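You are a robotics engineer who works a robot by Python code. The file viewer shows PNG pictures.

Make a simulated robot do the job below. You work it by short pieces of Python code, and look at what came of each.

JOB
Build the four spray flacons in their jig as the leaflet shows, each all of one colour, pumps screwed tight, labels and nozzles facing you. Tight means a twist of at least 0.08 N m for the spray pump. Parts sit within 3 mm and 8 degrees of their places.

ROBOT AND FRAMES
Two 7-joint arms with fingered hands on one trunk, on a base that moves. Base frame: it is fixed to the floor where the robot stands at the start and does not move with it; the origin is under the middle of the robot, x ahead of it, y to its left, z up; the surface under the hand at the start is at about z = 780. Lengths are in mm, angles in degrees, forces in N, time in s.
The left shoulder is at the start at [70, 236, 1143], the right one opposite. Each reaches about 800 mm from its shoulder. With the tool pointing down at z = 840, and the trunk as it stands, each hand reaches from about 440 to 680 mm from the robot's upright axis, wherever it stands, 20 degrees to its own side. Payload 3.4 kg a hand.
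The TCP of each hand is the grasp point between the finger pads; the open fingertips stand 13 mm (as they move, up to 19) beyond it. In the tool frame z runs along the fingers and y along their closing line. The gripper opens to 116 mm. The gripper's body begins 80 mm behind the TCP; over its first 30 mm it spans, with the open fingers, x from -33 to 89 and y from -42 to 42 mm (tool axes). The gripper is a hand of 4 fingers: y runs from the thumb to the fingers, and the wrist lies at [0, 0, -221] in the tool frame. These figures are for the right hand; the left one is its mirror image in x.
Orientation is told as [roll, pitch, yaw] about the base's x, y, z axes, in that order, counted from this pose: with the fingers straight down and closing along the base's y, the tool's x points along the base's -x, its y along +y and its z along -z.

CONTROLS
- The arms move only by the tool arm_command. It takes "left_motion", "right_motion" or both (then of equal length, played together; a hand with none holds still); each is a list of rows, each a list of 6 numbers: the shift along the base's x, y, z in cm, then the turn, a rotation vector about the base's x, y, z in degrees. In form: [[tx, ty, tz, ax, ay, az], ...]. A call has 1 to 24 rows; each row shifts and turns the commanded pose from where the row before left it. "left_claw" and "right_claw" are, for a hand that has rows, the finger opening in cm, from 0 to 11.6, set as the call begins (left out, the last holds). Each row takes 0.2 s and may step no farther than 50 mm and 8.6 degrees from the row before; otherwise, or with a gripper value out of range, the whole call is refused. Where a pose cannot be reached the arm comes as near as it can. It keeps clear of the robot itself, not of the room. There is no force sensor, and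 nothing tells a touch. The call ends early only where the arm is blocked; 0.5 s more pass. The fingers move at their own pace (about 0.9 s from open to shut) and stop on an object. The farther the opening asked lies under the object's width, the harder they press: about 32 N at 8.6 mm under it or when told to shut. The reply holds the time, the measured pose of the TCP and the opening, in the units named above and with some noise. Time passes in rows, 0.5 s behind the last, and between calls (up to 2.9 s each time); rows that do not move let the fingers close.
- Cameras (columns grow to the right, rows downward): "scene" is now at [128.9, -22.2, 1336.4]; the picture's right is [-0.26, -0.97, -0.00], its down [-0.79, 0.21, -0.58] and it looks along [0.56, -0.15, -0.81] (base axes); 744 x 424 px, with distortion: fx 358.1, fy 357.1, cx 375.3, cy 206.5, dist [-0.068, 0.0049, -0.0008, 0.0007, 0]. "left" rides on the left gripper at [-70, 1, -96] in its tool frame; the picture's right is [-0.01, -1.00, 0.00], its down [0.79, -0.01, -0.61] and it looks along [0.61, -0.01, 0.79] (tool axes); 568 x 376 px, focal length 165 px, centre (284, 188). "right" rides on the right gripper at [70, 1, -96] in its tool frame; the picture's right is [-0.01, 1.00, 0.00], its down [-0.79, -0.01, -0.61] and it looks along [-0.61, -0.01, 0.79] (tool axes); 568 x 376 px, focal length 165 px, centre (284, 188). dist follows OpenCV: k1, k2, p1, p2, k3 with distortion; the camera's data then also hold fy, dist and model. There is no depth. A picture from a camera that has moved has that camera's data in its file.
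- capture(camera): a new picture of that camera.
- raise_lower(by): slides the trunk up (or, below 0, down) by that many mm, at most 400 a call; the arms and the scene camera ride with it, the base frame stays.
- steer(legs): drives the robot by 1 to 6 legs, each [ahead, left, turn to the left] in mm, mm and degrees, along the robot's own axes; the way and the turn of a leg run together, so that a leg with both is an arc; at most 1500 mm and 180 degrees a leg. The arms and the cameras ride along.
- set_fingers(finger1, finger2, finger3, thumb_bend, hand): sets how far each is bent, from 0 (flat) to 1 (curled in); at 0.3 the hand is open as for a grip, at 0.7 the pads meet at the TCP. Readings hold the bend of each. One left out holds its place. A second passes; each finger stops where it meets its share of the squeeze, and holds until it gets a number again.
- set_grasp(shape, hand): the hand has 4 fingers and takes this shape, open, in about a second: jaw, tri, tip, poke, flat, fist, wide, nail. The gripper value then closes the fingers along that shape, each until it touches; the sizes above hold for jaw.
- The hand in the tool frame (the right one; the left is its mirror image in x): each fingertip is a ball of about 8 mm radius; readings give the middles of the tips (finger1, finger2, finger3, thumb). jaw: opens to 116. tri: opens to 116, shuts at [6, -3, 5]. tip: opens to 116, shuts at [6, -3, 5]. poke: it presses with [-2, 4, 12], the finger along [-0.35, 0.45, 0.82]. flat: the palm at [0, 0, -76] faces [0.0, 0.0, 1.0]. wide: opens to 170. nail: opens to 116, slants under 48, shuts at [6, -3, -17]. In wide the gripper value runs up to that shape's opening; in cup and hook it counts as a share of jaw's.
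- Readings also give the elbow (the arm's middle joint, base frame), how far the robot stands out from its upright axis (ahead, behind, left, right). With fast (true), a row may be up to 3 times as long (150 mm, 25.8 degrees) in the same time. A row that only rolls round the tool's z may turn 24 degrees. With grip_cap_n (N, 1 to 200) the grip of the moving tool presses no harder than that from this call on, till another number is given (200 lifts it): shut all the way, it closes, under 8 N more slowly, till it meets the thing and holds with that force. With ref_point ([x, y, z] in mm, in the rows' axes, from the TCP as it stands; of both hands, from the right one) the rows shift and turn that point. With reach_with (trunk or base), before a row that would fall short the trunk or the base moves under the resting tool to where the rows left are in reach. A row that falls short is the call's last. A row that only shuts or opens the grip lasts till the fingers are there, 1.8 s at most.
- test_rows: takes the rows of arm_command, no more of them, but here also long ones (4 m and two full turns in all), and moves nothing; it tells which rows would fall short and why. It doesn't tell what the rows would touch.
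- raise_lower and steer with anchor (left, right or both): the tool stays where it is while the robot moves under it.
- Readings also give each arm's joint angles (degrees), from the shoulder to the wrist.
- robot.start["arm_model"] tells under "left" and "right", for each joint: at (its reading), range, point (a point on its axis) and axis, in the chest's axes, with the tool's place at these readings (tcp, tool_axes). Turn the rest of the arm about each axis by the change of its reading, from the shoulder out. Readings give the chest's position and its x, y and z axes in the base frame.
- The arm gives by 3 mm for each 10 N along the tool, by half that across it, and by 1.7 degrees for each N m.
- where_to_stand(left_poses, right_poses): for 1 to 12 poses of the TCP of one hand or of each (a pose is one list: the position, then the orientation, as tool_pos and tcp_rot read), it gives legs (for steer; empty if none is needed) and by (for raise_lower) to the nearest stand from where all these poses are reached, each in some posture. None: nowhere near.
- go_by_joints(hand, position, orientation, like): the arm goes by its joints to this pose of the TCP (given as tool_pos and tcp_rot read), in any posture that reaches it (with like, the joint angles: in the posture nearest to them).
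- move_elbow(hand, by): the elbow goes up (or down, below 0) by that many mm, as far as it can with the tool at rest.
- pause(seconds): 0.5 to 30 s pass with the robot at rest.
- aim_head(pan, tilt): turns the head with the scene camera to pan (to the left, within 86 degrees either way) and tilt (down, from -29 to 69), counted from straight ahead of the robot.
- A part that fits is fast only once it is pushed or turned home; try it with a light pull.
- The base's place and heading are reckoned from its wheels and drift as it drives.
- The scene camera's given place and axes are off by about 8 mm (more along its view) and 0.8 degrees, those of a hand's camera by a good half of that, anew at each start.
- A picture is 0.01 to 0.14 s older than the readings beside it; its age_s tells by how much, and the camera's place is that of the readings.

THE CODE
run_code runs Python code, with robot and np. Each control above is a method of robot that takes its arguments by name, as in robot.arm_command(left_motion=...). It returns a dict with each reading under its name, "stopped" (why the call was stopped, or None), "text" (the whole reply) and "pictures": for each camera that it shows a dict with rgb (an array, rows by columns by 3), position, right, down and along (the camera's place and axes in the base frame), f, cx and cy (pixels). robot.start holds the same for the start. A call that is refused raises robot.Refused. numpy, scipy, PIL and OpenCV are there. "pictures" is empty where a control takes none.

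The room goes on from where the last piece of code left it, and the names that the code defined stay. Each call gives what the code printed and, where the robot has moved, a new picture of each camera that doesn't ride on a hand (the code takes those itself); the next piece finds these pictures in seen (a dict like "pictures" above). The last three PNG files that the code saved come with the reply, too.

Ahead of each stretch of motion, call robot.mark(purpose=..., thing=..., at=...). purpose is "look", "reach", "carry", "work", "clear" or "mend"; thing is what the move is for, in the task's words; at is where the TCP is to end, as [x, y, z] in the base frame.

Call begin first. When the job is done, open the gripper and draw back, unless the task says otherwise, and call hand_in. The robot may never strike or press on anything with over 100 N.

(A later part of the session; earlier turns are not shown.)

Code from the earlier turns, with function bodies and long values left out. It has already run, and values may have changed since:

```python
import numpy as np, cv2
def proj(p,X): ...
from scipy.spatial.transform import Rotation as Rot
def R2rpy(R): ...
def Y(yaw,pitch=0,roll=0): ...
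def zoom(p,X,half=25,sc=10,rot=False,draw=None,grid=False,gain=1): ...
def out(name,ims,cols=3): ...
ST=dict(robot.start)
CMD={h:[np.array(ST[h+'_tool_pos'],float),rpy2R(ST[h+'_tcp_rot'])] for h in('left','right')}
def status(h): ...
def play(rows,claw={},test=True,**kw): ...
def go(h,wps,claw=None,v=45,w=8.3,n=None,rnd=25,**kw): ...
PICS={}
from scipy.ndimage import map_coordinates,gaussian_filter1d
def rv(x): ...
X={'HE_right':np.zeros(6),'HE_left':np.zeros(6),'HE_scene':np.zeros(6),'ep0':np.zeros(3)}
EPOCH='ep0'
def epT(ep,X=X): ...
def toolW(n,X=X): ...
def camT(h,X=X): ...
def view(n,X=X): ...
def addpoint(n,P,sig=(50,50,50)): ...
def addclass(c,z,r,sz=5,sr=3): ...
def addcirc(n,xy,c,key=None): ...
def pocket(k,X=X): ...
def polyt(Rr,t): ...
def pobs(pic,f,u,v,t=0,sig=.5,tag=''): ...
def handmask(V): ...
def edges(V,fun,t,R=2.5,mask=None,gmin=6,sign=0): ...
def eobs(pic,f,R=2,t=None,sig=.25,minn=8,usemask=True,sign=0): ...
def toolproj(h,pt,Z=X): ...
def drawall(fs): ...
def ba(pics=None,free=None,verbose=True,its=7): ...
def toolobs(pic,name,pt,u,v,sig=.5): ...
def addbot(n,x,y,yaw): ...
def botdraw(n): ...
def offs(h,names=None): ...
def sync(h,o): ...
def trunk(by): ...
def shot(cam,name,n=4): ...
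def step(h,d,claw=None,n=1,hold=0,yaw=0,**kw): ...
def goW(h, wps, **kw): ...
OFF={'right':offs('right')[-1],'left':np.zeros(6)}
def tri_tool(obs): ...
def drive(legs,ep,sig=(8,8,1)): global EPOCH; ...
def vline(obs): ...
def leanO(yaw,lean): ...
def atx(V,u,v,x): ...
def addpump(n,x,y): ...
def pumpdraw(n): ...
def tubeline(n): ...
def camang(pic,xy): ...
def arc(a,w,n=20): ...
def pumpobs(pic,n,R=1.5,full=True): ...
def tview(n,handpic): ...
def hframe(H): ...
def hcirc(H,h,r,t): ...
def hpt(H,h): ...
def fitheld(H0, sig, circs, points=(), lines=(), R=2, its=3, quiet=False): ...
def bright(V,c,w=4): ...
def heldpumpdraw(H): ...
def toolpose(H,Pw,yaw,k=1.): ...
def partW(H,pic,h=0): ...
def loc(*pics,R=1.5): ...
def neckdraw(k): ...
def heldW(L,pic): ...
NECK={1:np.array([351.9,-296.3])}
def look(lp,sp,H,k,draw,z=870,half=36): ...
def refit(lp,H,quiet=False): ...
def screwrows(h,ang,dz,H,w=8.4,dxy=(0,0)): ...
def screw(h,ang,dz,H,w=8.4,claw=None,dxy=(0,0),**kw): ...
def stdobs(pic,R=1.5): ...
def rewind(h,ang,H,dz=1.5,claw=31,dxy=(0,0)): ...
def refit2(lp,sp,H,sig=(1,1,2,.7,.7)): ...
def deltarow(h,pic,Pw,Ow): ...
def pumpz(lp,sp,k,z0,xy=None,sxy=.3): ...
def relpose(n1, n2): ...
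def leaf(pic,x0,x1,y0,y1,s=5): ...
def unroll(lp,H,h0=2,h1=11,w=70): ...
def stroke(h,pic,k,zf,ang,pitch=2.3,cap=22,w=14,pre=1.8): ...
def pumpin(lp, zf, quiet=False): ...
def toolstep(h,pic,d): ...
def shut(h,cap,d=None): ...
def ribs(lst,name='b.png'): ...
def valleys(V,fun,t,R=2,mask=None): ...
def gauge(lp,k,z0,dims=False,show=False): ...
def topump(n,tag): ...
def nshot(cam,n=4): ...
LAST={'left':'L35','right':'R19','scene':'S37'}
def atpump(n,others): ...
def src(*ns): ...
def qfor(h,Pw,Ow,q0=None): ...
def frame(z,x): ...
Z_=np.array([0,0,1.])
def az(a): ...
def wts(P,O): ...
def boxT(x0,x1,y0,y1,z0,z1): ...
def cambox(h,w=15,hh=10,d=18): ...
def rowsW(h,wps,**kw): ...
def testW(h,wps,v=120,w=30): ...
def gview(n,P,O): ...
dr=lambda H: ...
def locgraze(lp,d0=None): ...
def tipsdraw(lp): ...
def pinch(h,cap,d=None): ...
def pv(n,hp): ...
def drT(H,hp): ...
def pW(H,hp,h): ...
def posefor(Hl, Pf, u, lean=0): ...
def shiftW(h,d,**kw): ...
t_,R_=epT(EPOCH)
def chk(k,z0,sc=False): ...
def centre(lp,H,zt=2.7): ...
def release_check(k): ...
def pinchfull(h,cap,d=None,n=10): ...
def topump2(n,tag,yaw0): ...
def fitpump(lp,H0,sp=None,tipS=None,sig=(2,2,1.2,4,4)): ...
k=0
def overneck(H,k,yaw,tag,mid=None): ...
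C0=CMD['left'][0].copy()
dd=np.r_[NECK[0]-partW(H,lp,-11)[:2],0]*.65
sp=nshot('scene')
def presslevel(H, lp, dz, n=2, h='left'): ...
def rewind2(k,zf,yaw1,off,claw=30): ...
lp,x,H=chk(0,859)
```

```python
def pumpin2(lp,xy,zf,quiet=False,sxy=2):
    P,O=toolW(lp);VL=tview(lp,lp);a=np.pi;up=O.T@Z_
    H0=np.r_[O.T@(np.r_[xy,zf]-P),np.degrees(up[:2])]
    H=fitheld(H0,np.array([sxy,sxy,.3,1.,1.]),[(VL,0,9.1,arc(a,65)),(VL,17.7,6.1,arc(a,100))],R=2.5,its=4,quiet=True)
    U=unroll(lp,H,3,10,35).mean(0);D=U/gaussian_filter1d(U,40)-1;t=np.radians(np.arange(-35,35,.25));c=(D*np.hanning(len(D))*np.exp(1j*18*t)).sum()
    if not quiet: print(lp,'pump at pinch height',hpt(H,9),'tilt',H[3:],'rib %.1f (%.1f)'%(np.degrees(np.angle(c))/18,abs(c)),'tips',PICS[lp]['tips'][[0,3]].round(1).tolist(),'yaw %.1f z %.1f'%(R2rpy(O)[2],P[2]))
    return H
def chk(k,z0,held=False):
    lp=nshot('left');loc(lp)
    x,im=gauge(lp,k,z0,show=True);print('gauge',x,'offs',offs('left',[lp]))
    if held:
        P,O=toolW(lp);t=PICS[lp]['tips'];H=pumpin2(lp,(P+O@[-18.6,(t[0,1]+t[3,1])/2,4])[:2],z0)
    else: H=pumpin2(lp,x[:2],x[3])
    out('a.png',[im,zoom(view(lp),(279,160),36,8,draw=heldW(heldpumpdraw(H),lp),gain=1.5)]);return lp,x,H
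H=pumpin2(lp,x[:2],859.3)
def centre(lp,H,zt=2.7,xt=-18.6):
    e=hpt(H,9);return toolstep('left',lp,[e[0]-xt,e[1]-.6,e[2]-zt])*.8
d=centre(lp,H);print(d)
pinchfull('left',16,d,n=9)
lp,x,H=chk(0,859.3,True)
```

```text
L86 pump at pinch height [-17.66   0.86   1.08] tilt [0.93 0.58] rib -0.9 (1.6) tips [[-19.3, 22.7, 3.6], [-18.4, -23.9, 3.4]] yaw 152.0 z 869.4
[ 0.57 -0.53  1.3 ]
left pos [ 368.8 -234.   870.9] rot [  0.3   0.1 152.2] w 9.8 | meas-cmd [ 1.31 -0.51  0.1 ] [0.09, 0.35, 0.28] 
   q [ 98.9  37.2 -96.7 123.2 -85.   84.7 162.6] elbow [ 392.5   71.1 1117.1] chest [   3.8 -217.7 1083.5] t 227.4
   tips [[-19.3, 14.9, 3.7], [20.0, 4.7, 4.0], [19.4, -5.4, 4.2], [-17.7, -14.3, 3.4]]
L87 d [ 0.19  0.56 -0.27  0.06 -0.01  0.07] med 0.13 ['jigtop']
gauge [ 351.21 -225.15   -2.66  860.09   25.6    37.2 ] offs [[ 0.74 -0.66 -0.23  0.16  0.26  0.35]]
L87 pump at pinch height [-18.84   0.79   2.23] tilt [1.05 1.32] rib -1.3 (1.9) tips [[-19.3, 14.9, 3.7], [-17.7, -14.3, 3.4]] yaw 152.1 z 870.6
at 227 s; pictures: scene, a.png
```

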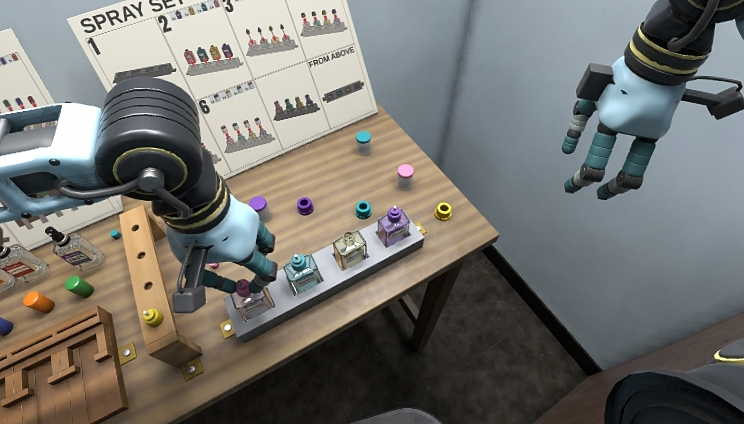

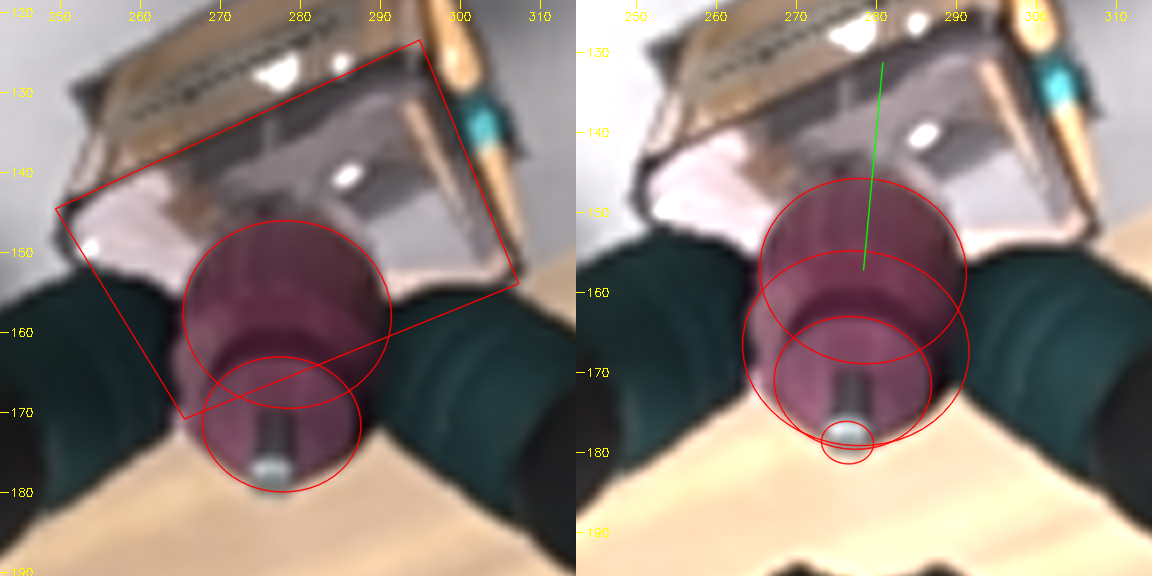

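```python
Hs=H.copy();Hs[:2]=hpt(H,7)[:2]
screw('left',-325,-2.7,Hs,w=14.5)
lp,x,H2=chk(0,856.7,True)
```

```text
left pos [ 370.4 -223.2  868.5] rot [  -0.3    0.3 -172.7] w 9.9 | meas-cmd [ 1.3 -0.9  0.4] [0.49, 0.21, 0.38] 
   q [  92.4   39.5  -91.3  124.3  -88.5   89.4 -163. ] elbow [ 392.7   83.4 1092.6] chest [   2.3 -218.6 1084.6] t 232.5
   tips [[-18.7, 13.7, 4.3], [20.0, 4.7, 4.0], [19.4, -5.4, 4.2], [-17.7, -14.3, 3.4]]
L88 d [-0.39  0.47 -0.21  0.04  0.01  0.04] med 0.11 ['jigtop', 'colTealH']
gauge [ 351.51 -225.92   -2.26  856.52   25.6    37.2 ] offs [[ 0.79 -1.18  0.14  0.43  0.33  0.34]]
L88 pump at pinch height [-18.87   0.61   2.54] tilt [0.71 0.36] rib -2.6 (4.6) tips [[-18.7, 13.7, 4.3], [-17.7, -14.3, 3.4]] yaw -173.0 z 868.2
at 233 s; pictures: scene, a.png
```

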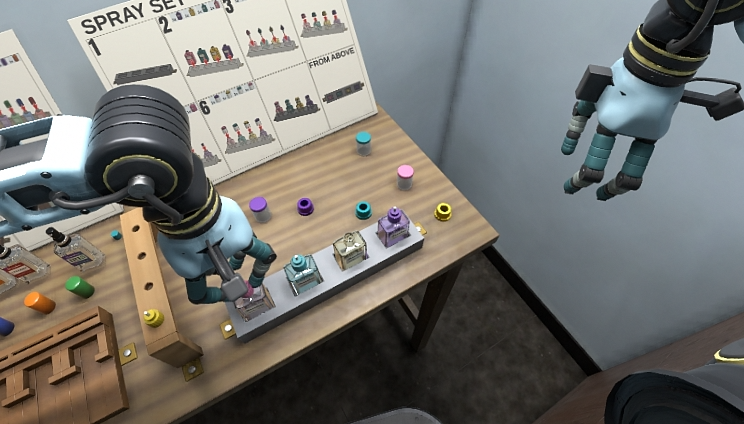

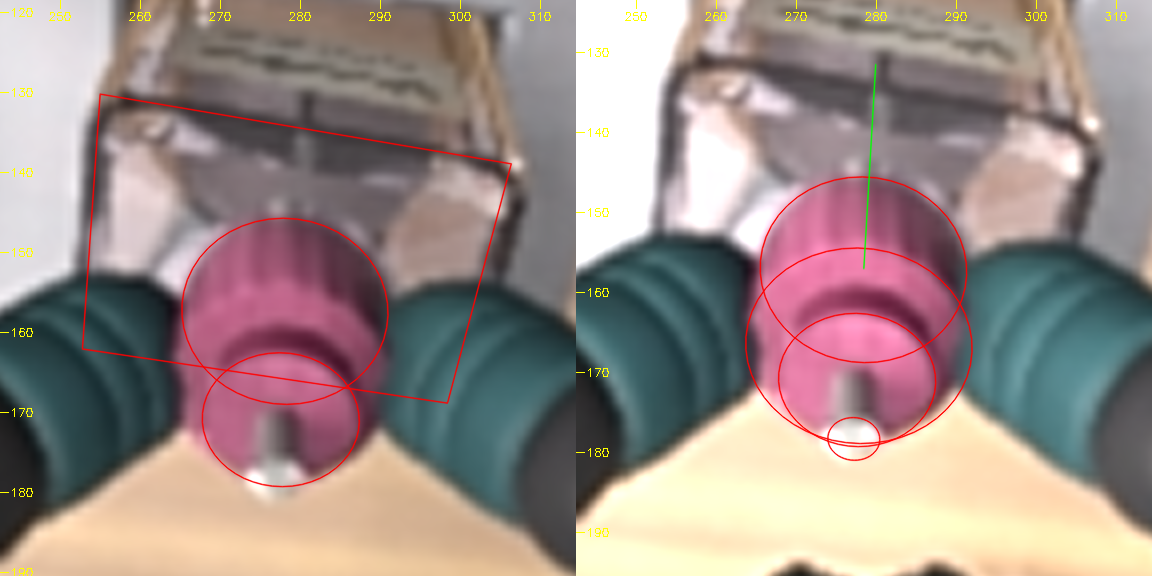

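```python
rewind2(0,856.7,152,[.2,-.5,-.1,.25,.27,.3])
lp,x,H=chk(0,857)
d=centre(lp,H,xt=-18.9);print(d)
pinchfull('left',30,d,n=10)
lp,x,H=chk(0,856.9,True)
```

```text
left pos [ 368.3 -235.2  869.2] rot [ -0.3   0.2 152.4] w 29.5 | meas-cmd [ 0.98 -1.74  1.  ] [0.42, -0.05, 0.48] 
   q [ 97.8  36.7 -95.8 123.  -85.7  85.8 163.2] elbow [ 392.2   70.1 1110.6] chest [   4.  -216.3 1081.9] t 236.7
L89 d [ 0.35  0.54 -0.46  0.07  0.02 -0.05] med 0.12 ['jigtop', 'colPurH']
gauge [ 351.26 -224.65   -3.06  856.86   25.6    37.2 ] offs [[ 0.7  -1.52  0.81  0.42  0.01  0.45]]
L89 pump at pinch height [-19.55  -0.62   3.13] tilt [ 0.95 -0.1 ] rib -1.0 (2.0) tips [[-18.1, 22.6, 4.9], [-18.6, -23.4, 5.2]] yaw 152.2 z 869.0
[-0.    1.1  -0.34]
left pos [ 367.5 -233.2  866.8] rot [ -0.3   0.2 152.3] w 10.1 | meas-cmd [ 0.18 -0.84 -1.06] [0.42, -0.05, 0.38] 
   q [ 97.6  37.1 -95.9 123.3 -86.   85.6 162.9] elbow [ 396.9   72.6 1111.3] chest [   4.1 -216.4 1081.9] t 238.7
   tips [[-18.5, 15.1, 3.6], [19.1, 4.8, 3.1], [19.1, -4.8, 3.9], [-18.5, -11.7, 2.5]]
L90 d [ 0.27  0.07  0.13 -0.01 -0.01  0.02] med 0.10 ['jigtop']
gauge [ 351.01 -225.69   -2.86  857.01   25.6    37.2 ] offs [[ 0.79 -1.29 -0.56  0.32  0.    0.37]]
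L90 pump at pinch height [-18.78   1.82   1.29] tilt [1.06 0.87] rib 1.5 (1.8) tips [[-18.5, 15.1, 3.6], [-18.5, -11.7, 2.5]] yaw 152.1 z 867.3
at 239 s; pictures: scene, a.png
```

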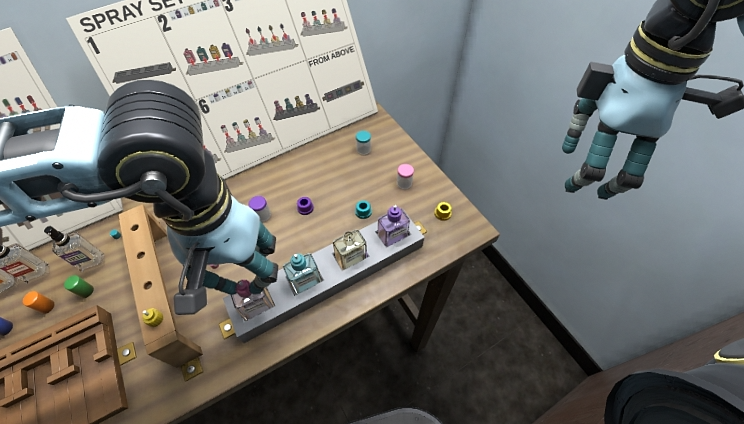

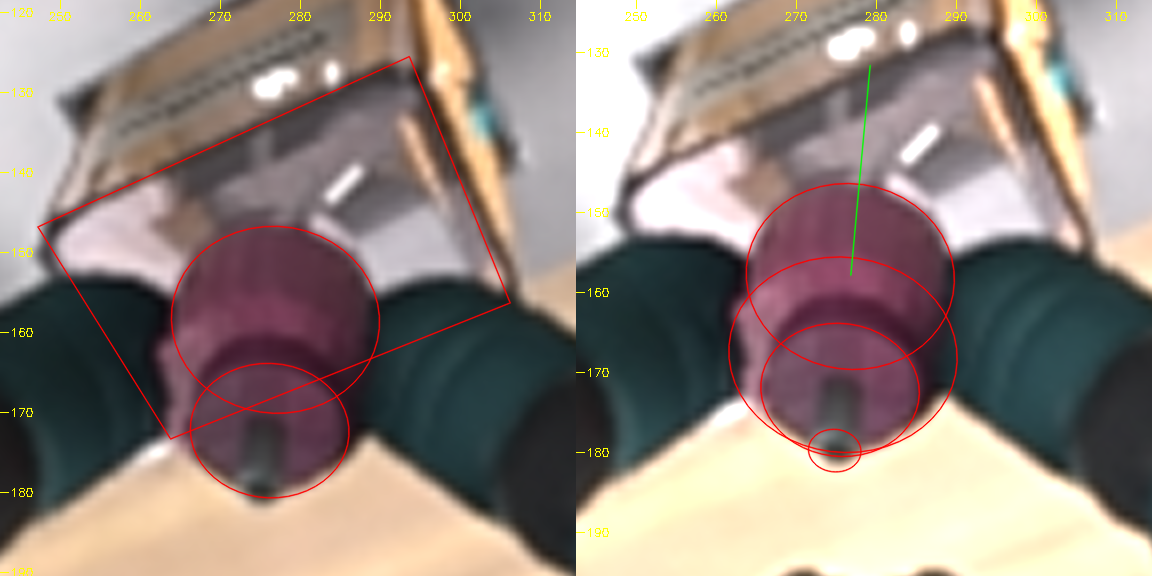

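```python
Hs=H.copy();Hs[:2]=hpt(H,7)[:2]
screw('left',-225,-1.8,Hs,w=14.5,dxy=(0,.5))
lp,x,H2=chk(0,855.4,True);print(partW(H2,lp,9))
```

```text
left pos [ 343.5 -208.2  866.9] rot [ -0.3   0.1 -72.8] w 10.1 | meas-cmd [ 0.76 -1.    0.84] [-0.36, 0.3, 0.28] 
   q [ 94.1  42.7 -92.9 131.3 -87.7  87.8 -59.3] elbow [ 386.3   97.5 1097.5] chest [   3.5 -218.5 1083.3] t 242.5
   tips [[-18.5, 15.1, 3.6], [19.1, 4.8, 3.1], [19.1, -4.8, 3.9], [-19.8, -12.9, 2.1]]
L91 d [ 0.2  -0.03 -0.78 -0.   -0.02  0.05] med 0.31 ['jigtop', 'actPink', 'actYel', 'actPur']
gauge [ 350.78 -225.25    0.19  855.93   25.6    37.2 ] offs [[ 0.84 -0.95  0.06 -0.39  0.21  0.35]]
L91 pump at pinch height [-18.96   1.48   1.71] tilt [ 1.34 -0.58] rib -8.8 (0.3) tips [[-18.5, 15.1, 3.6], [-19.8, -12.9, 2.1]] yaw -72.9 z 866.1
[ 350.74 -225.17  864.4 ]
at 242 s; pictures: scene, a.png
```

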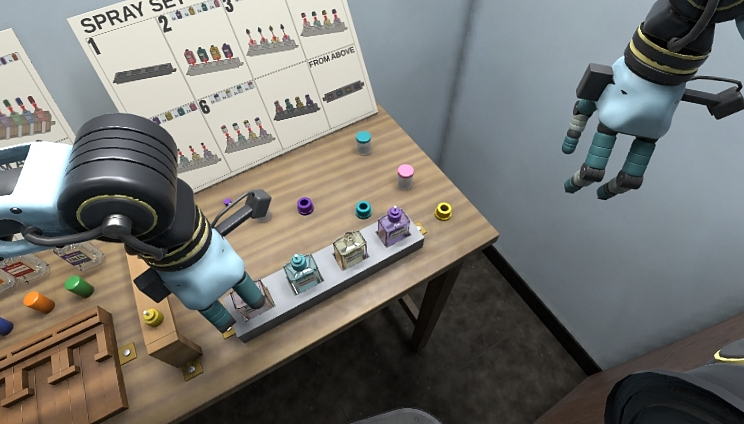

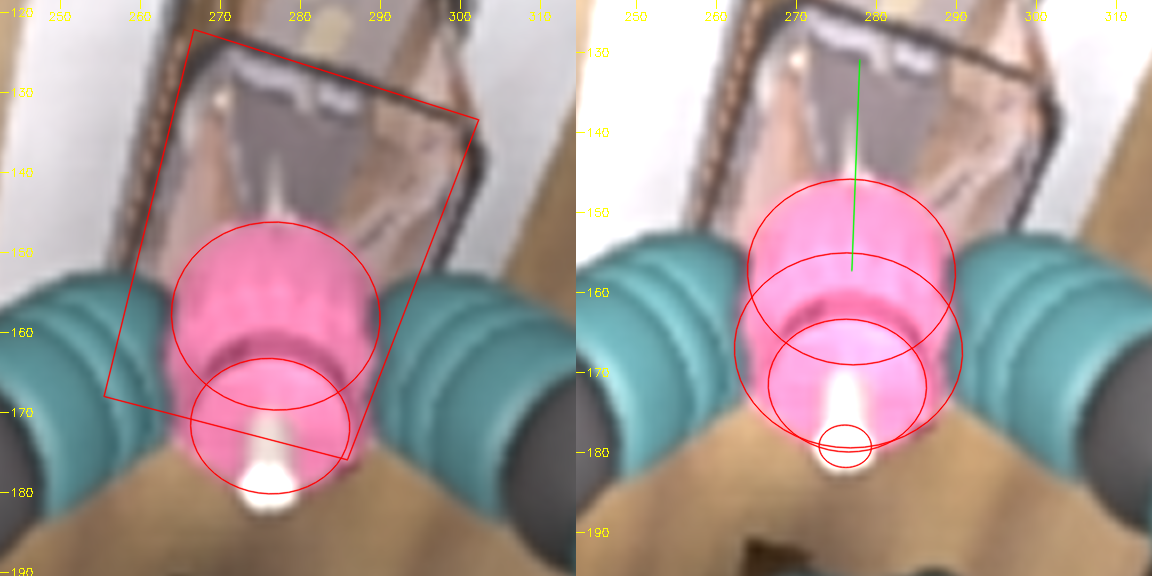

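```python
Hs=H2.copy();Hs[:2]=hpt(H2,7)[:2];la,Ha=lp,H2
screw('left',-8,0,Hs,w=4.5)
lp,x,H2=chk(0,855.4,True);print(partW(H2,lp,9))
ribs([('L90',H),(la,Ha),(lp,H2)])
```

```text
left pos [ 346.2 -206.5  865.6] rot [  0.    0.2 -80.4] w 10.1 | meas-cmd [ 0.93 -0.1  -0.46] [-0.17, 0.07, 0.68] 
   q [ 93.9  42.7 -92.7 131.1 -87.9  88.2 -67.3] elbow [ 386.8   97.6 1095.2] chest [   3.5 -218.5 1083.3] t 243.4
   tips [[-18.5, 15.1, 3.6], [19.1, 4.8, 3.1], [19.1, -4.8, 3.9], [-19.8, -12.9, 2.1]]
L92 d [-0.75 -0.41  0.13 -0.04 -0.01 -0.04] med 0.25 ['jigtop', 'actPink', 'actYel', 'actPur']
gauge [ 350.   -225.09   -1.18  855.1    25.6    37.2 ] offs [[-0.18 -0.83  0.08 -0.18  0.07  0.57]]
L92 pump at pinch height [-19.1    1.39   1.68] tilt [ 1.93 -1.37] rib -2.6 (0.5) tips [[-18.5, 15.1, 3.6], [-19.8, -12.9, 2.1]] yaw -80.7 z 866.1
[ 349.73 -225.19  864.39]
at 243 s; pictures: scene, a.png, b.png
```

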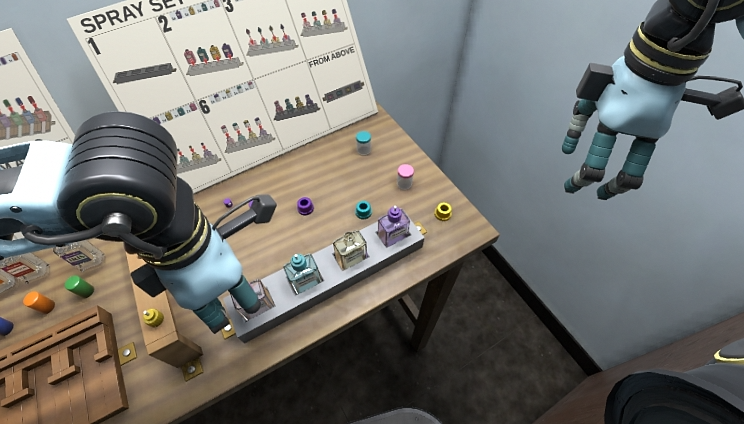

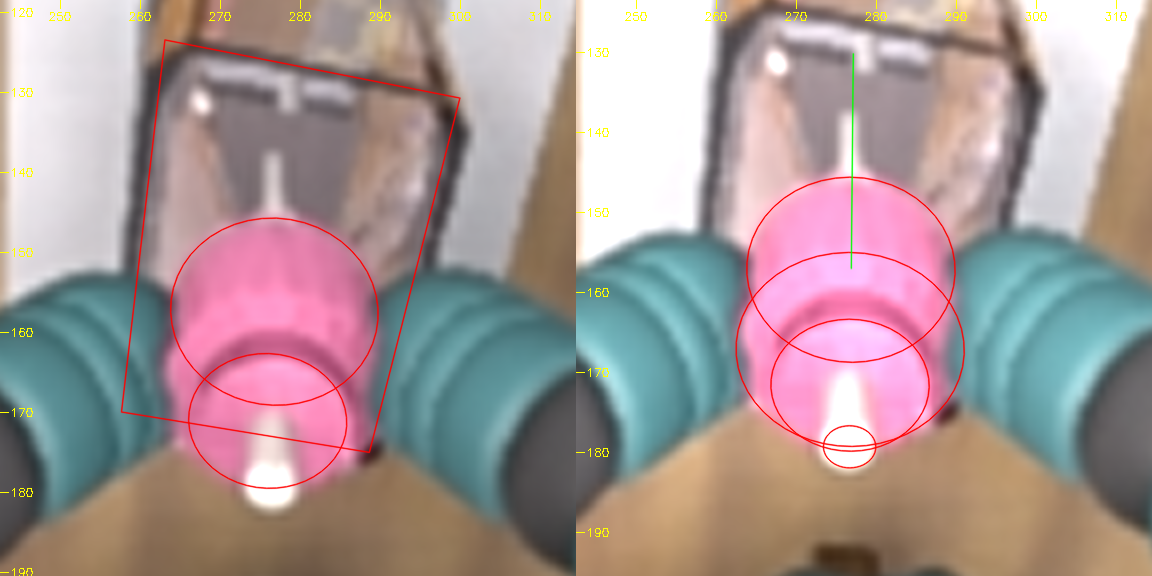

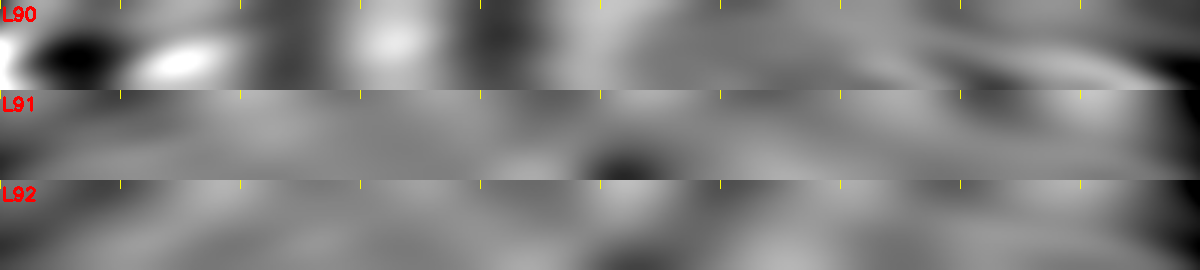

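```python
def snug(k,H,x0,step=12,maxn=5):
    for i in range(maxn):
        if ST['left_joint angles'][6]-step<-166: print('wrist at its end');break
        Hs=H.copy();Hs[:2]=hpt(H,7)[:2]
        dxy=np.clip((NECK[k]-partW(H,LAST['left'],9)[:2])*.5,-.7,.7)
        play({'left':screwrows('left',-step,-.05,Hs,6,dxy)},{})
        lp=nshot('left');loc(lp);P,O=toolW(lp)
        Hc=[pumpin2(lp,(P+O@[hpt(H,9)[0]+dx,hpt(H,9)[1],4])[:2],855.3,True) for dx in(0,1.5,3)]
        u,v=bright(tview(lp,lp),(276,180),5)
        H=min(Hc,key=lambda h:np.linalg.norm(proj(tview(lp,lp),hpt(h,25.4))[0]-[u,v]));pumpin2(lp,partW(H,lp)[:2],855.3)
        print('   stem px',round(u,1),round(v,1),'offs',offs('left',[lp]),'j7',ST['left_joint angles'][6])
        if abs(hpt(H,9)[0]-x0)>1.4: print('rolled');break
    out('a.png',[zoom(view(lp),(279,160),36,8,draw=heldW(heldpumpdraw(H),lp))]);return lp,H
print(bright(tview(lp,lp),(276,180),5))
lp,H2=snug(0,H2,-19.0,12,3)
```

```text
(np.float64(276.02658486707566), np.float64(179.23533113103665))
L93 d [-0.24  0.52 -0.01  0.    0.    0.09] med 0.20 ['jigtop', 'actPink', 'actYel', 'actPur']
L93 pump at pinch height [-19.09   1.33   2.16] tilt [ 0.67 -0.39] rib -4.1 (0.8) tips [[-18.5, 15.1, 3.6], [-19.8, -12.9, 2.1]] yaw -92.5 z 866.5
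   stem px 276.0 178.3 offs [[ 0.1  -0.59  0.46 -0.31  0.33  0.78]] j7 -80.3
L94 d [ 0.14  0.06  0.12  0.   -0.05 -0.01] med 0.10 ['jigtop', 'actPur']
L94 pump at pinch height [-19.16   0.93   2.26] tilt [ 1.24 -0.35] rib -5.8 (1.0) tips [[-19.6, 13.8, 3.2], [-19.4, -13.0, 4.0]] yaw -104.6 z 866.7
   stem px 277.2 178.4 offs [[ 0.48 -1.88  0.76  0.16  0.33  0.72]] j7 -93.1
L95 d [-0.19  0.02  0.13 -0.   -0.02 -0.03] med 0.15 ['jigtop', 'colPurH', 'actPur']
L95 pump at pinch height [-17.08   1.3    2.49] tilt [-1.6  0.3] rib 8.4 (0.4) tips [[-19.0, 12.9, 3.2], [-19.4, -13.0, 4.0]] yaw -116.6 z 866.8
   stem px 277.8 175.0 offs [[ 0.32 -0.32  0.87 -0.19  0.53  0.66]] j7 -105.9
at 246 s; pictures: scene, a.png
```

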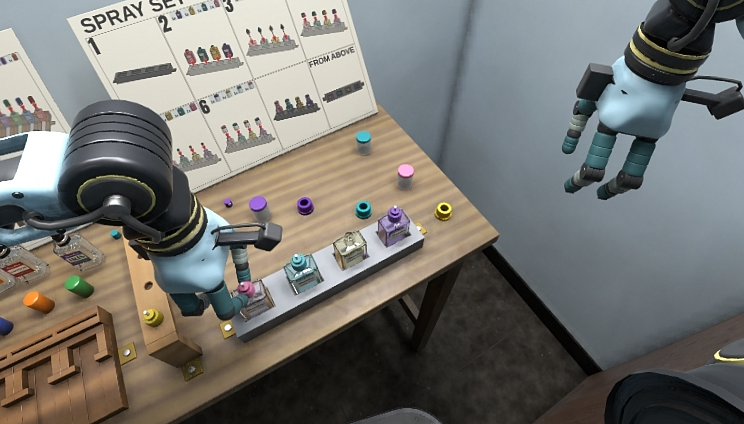

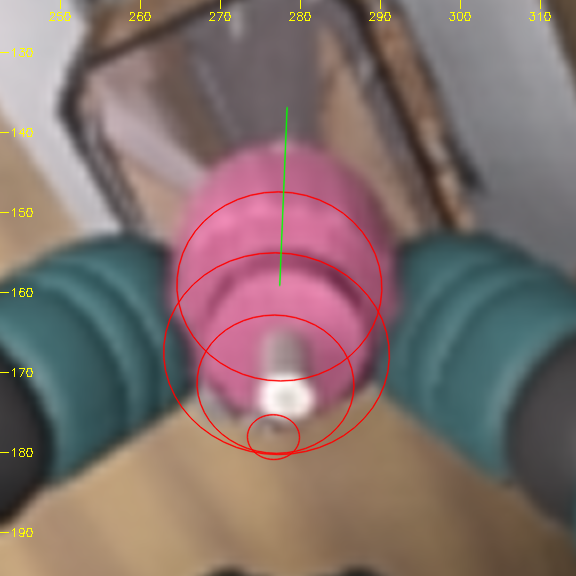

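```python
robot.mark(purpose='clear',thing='pink spray pump',at=[360,-208,912])
l1=release_check(0);H=pumpin2(l1,NECK[0],855.3)
```

```text
L96 d [-0.18  0.02  0.12 -0.   -0.02 -0.03] med 0.13 ['jigtop', 'colPurH', 'actPur']
left pos [ 358.4 -207.7  867.3] rot [  -0.3   -0.2 -116.5] w 36.0 | meas-cmd [ 0.46 -0.84  1.39] [-0.32, 0.6, 0.58] 
   q [  92.7   43.1  -91.4  128.7  -88.    89.  -106. ] elbow [ 385.2   97.7 1092. ] chest [   3.3 -218.6 1083.3] t 247.5
L97 d [ 0.1   0.19 -0.13  0.03 -0.02 -0.03] med 0.12 ['jigtop', 'colPurH', 'actPur']
rel L96 L97 [-0.43 -0.23  0.8  -0.04  0.05 -0.17] +- [0.07 0.05 0.13 0.02 0.05 0.02] 84 med 0.12
[[ 0.33 -0.32  0.85 -0.19  0.53  0.66]
 [-0.01 -0.77  1.36 -0.25  0.54  0.51]]
[ 350.91 -224.52   -1.46  855.25   25.6    37.2 ]
L97 pump at pinch height [-19.05   1.42   3.07] tilt [1.18 0.17] rib 2.5 (1.2) tips [[-18.8, 24.8, 4.7], [-18.3, -24.6, 4.5]] yaw -116.8 z 867.3
at 248 s; pictures: scene, a.png
```

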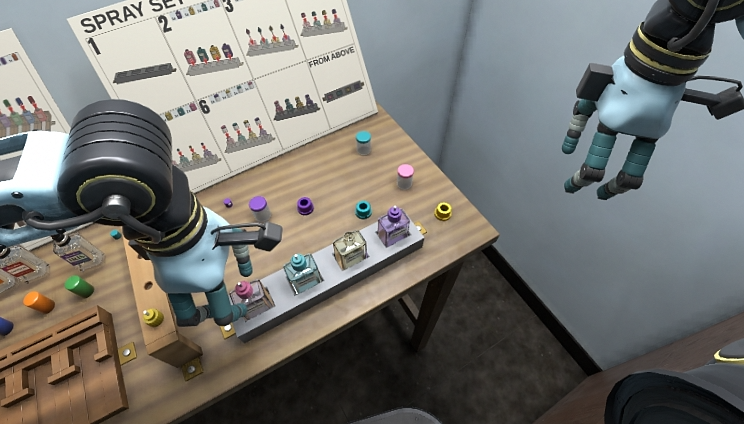

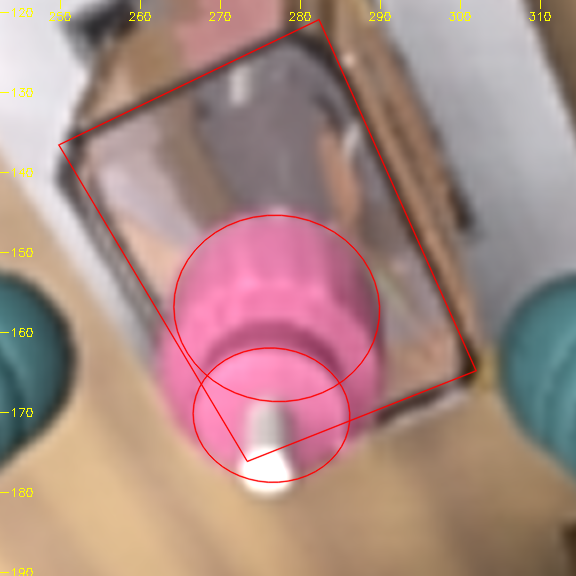

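```python
n='pYel';p=X[n];P=toolW(LAST['left'])[0];yaw0=-116.8;yw=166
Q=np.r_[p,914]-Y(yw)@[-18.5,.5,0];S=np.array([P[0],P[1],914.])
print(qfor('left',[Q[0],Q[1],869],Y(yw),[100,61,-99,123,-86,87,160]))
robot.mark(purpose='reach',thing='yellow spray pump',at=[Q[0],Q[1],869])
OFF['left']=np.array([.6,-.6,.3,.2,.35,.2])
w=[(np.r_[P[:2],900],None)]+[(S+(Q-S)*f,Y(yaw0+(yw-yaw0)*f)) for f in(.05,.3,.55,.8)]+[(Q,Y(yw)),([Q[0],Q[1],890],None),([Q[0],Q[1],868.8],None)]
goW('left',w,claw=30,w=20,v=45,fast=True,rnd=10)
lp,e=atpump('pYel',[]);H=pumpin(lp,855)
```

```text
(array([100.09,  62.21, -99.09, 132.98, -86.57,  86.82, 161.21]), np.float64(0.001305601657857566))
left pos [ 387.  -122.   869.3] rot [ -0.3   0.2 166.3] w 30.8 | meas-cmd [-0.58 -0.35  0.8 ] [0.44, 0.08, 0.28] 
   q [ 106.7   62.3 -105.   133.8  -84.7   84.8  161.6] elbow [ 332.1  179.6 1117.5] chest [   3.1 -217.3 1079.5] t 251.6
L98 [ 388.25 -121.44  869.28] [ -0.31   0.08 166.12] pump in tool [-18.01   0.68   5.25] [ 0.86  0.34 -0.16  0.02  0.05 -0.01]
L98 pump at pinch height [-17.97   0.53   5.28] tilt [ 0.8  -0.71] rib -7.8 (7.0) tips [[-19.0, 23.4, 5.2], [-18.9, -23.1, 3.6]] yaw 166.1 z 869.3
at 252 s; pictures: scene, a.png
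```

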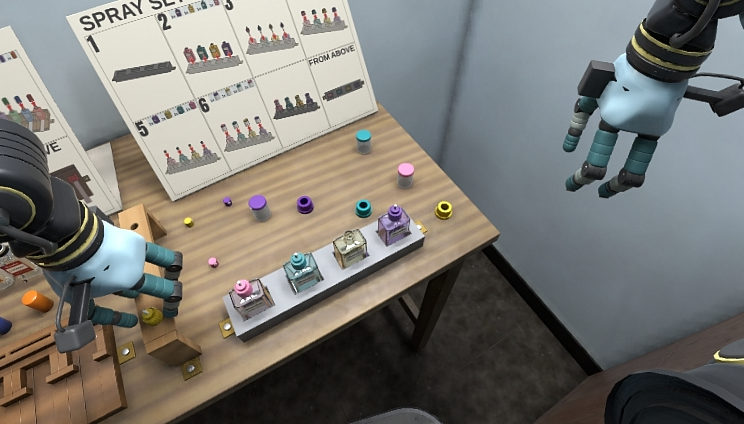

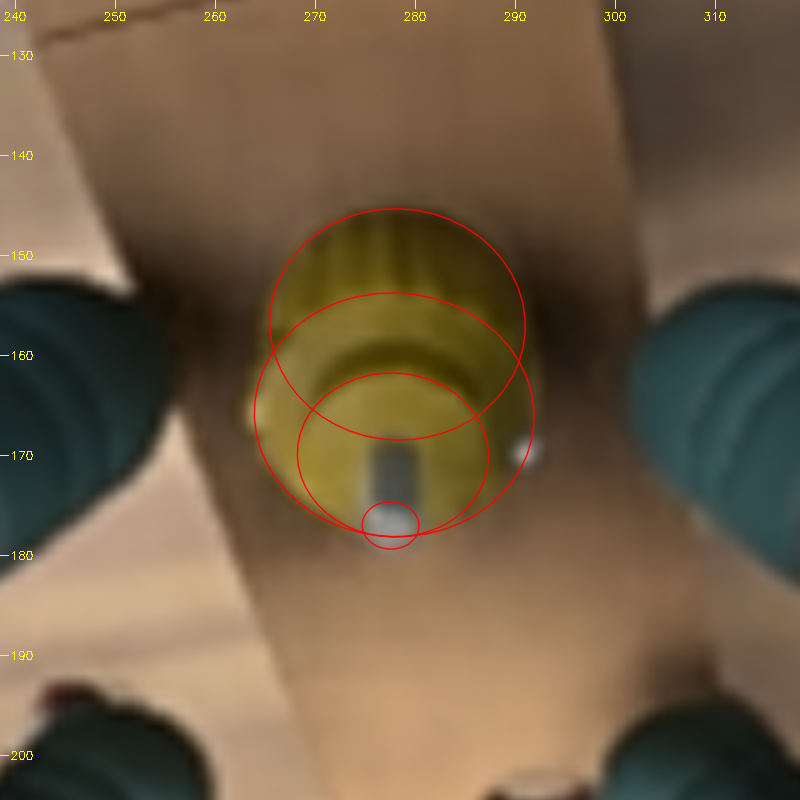

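```python
d=toolstep('left',lp,[.3,0,.5]);print(d)
pinchfull('left',13,d,n=10)
lp=nshot('left');loc(lp);H=fitpump(lp,[-18.3,.5,14,0,0])
out('a.png',[zoom(view(lp),(279,160),36,10,draw=heldW(heldpumpdraw(H),lp)+tipsdraw(lp),gain=1.2)])
```

```text
[ 0.29 -0.07 -0.5 ]
left pos [ 387.  -122.1  869. ] rot [ -0.3   0.2 166.2] w 11.2 | meas-cmd [-0.87 -0.38  1.  ] [0.44, 0.08, 0.18] 
   q [ 106.7   62.3 -105.   133.9  -84.8   84.7  161.6] elbow [ 332.1  179.6 1117.5] chest [   3.2 -217.3 1079.5] t 254.4
   tips [[-18.7, 14.1, 4.1], [18.7, 6.0, 4.1], [18.5, -6.1, 4.5], [-18.1, -14.2, 3.8]]
L99 d [ 0.47  0.07 -0.4   0.06 -0.01  0.04] med 0.12 ['jigtop', 'actYel']
H [-17.43  -0.27  14.31   1.64   0.44] pinch at [-17.14  -0.19   4.  ] tips [[-18.7, 14.1, 4.1], [-18.1, -14.2, 3.8]]
at 254 s; pictures: scene, a.png
```

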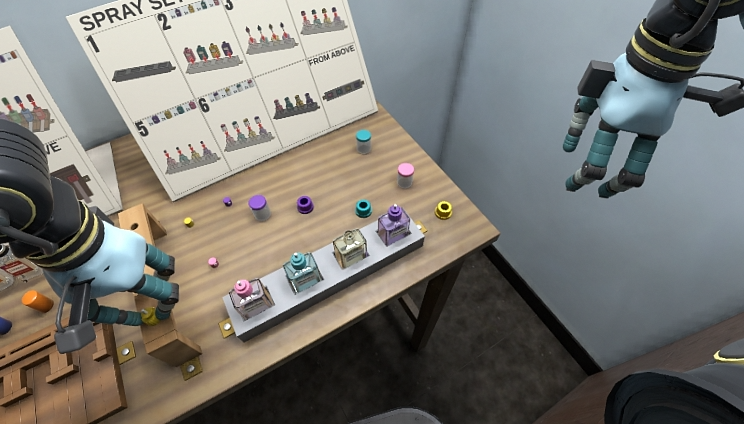

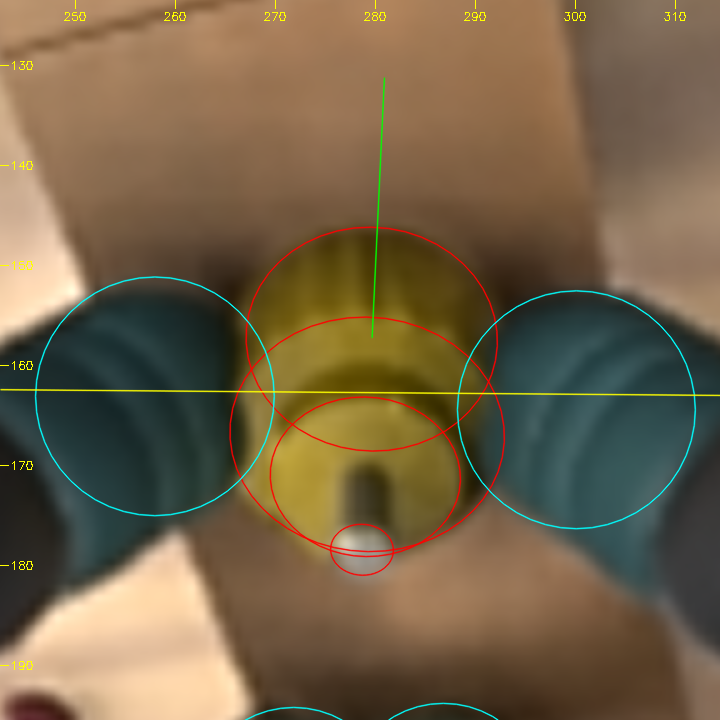

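```python
robot.mark(purpose='carry',thing='yellow spray pump',at=[387,-122,940])
go('left',[(CMD['left'][0]+[0,0,71],None)],v=13)
lp=nshot('left');sp=nshot('scene');loc(lp,sp);H=fitpump(lp,H)
out('a.png',[zoom(view(lp),(279,160),36,12,draw=heldW(heldpumpdraw(H),lp),gain=1.2),zoom(view(sp),partW(H,lp,-15),36,12,draw=heldW(heldpumpdraw(H),lp),gain=1.2)])
```

```text
left pos [ 387.1 -123.2  940.3] rot [ -0.3   0.2 166.2] w 11.2 | meas-cmd [-0.77 -1.48  1.3 ] [0.44, 0.08, 0.18] 
   q [114.1  61.5 -98.4 131.2 -73.2  92.4 160.4] elbow [ 330.   174.2 1142.8] chest [   4.4 -217.5 1081.8] t 256.3
L100 d [ 0.23 -0.15 -0.08  0.01 -0.01  0.06] med 0.10 ['jigtop', 'colTealH']
S49 d [ 0.14 -0.15  0.18 -0.03 -0.02  0.02] med 0.11 ['jigtop', 'capTeal', 'capPink', 'colPurH', 'colTealH', 'colYelH', 'actPink', 'actYel', 'actPur']
H [-17.16  -0.12  14.76   2.21   0.03] pinch at [-16.75  -0.11   4.01] tips [[-18.7, 14.1, 4.1], [-18.1, -14.2, 3.8]]
at 256 s; pictures: scene, a.png
```

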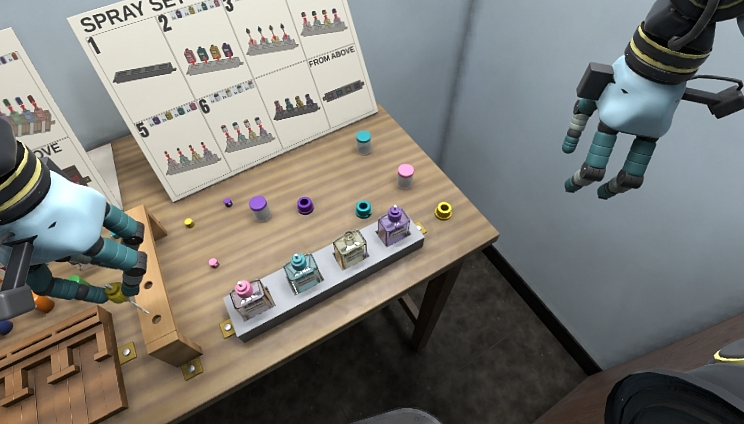

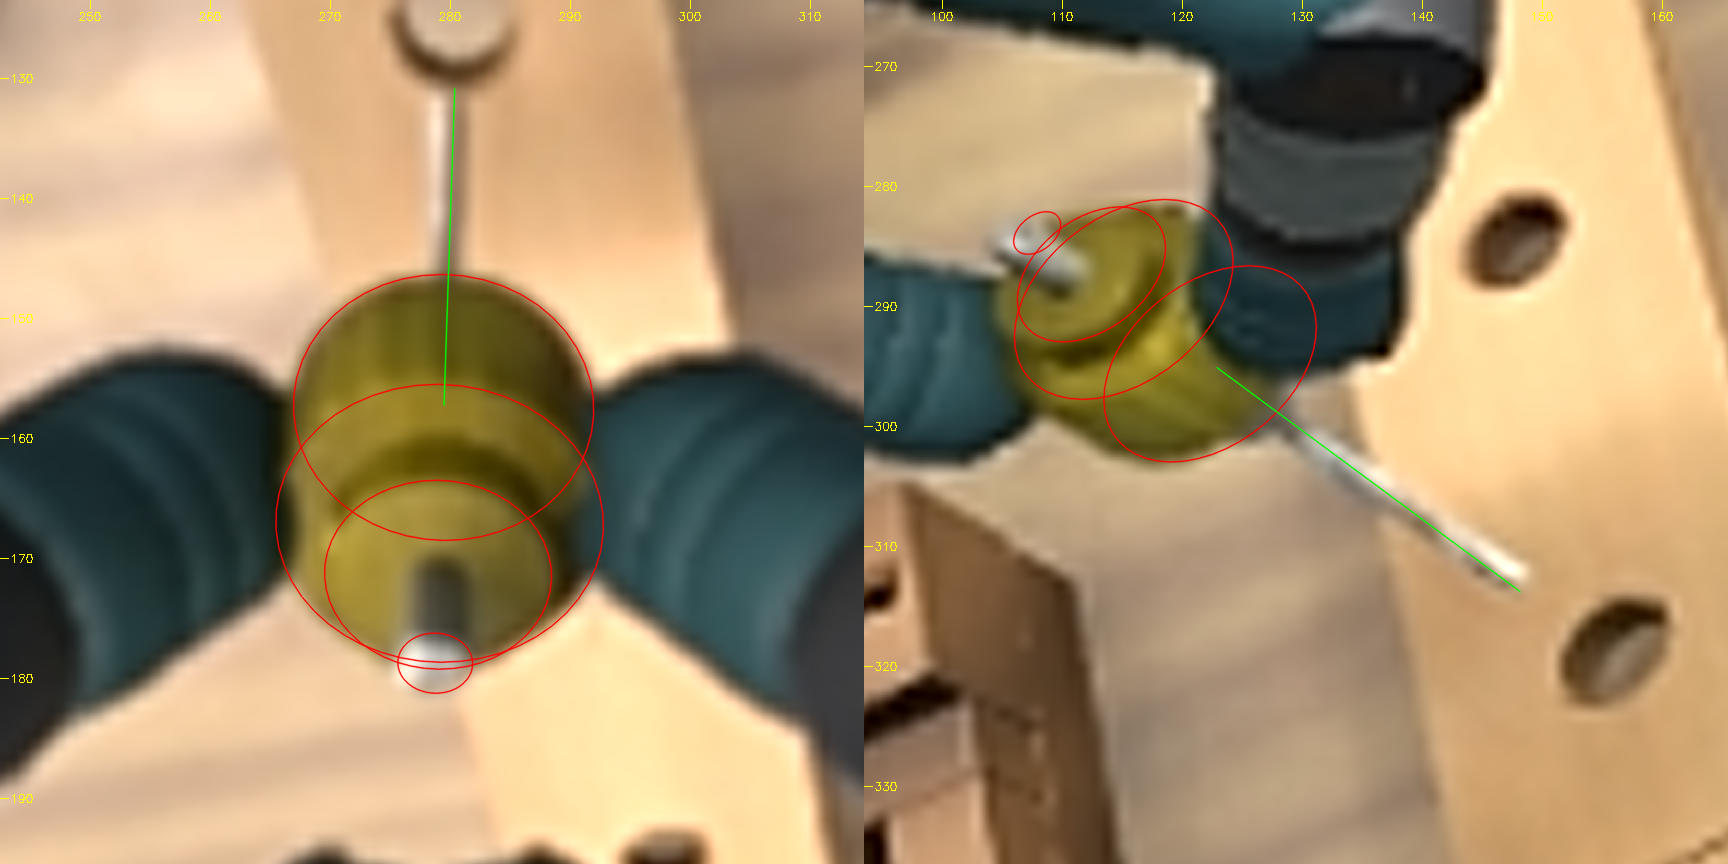

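```python
VL=tview(lp,lp);VS=tview(sp,lp)
H=fitheld(H,np.array([2,2,2,3,3]),[(VL,0,9.1,arc(np.pi,55)),(VL,17.7,6.1,arc(np.pi,100))],[(VL,25.4,278.8,178.7,.5),(VS,-53,148.2,312.7,.5),(VS,25.4,106.4,284.7,.5)],lines=[(VL,-10,-53,279.9,133,.4)],R=1.5)
k=2
OFF['left']=np.array([1.2,-1.2,.2,0.25,.28,0.1])
P,O=toolpose(H,[*pocket(k)[:2],922],150)
robot.mark(purpose='carry',thing='yellow spray pump',at=[float(x) for x in P])
goW('left',[([412,-200,952],None),([402,-345,950],O),(P,O)],v=28,rnd=40)
lp=nshot('left');sp=nshot('scene');loc(lp,sp)
print(offs('left',[lp]),partW(H,lp),partW(H,lp,-53),pocket(k))
out('a.png',[zoom(view(lp),(279,152),40,12,draw=heldW(heldpumpdraw(H),lp)+neckdraw(k),gain=1.2),zoom(view(sp),(*pocket(k)[:2],890),40,12,draw=heldW(heldpumpdraw(H),lp)+neckdraw(k),gain=1.2)])
```

```text
held [-17.64  -0.05  13.36   1.22  -0.48] +- [0.31 0.11 0.69 0.47 0.28] med 0.19
left pos [ 367.5 -379.   938.2] rot [ -0.5   1.2 150.5] w 11.2 | meas-cmd [ 0.97 -2.03  2.67] [0.27, 0.29, 0.38] 
   q [109.    6.5 -94.9  92.4 -72.8  86.7 160.1] elbow [ 382.6  -69.3 1166.7] chest [   3.  -219.1 1080.3] t 258.9
L101 d [ 0.15  0.61 -0.59  0.05  0.02  0.05] med 0.18 ['jigtop', 'capTeal', 'colYelH', 'actPink', 'actYel', 'actPur']
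S50 d [ 0.14 -0.27  0.24 -0.01 -0.01  0.  ] med 0.18 ['jigtop', 'capTeal', 'capPink', 'colPurH', 'colTealH', 'colYelH', 'actPink', 'actYel', 'actPur']
[[ 0.89 -1.89  2.    0.36  0.21  0.37]] [ 351.98 -369.5   923.8 ] [ 352.04 -369.4   870.8 ] [ 352.32 -368.77  811.  ]
at 259 s; pictures: scene, a.png
```

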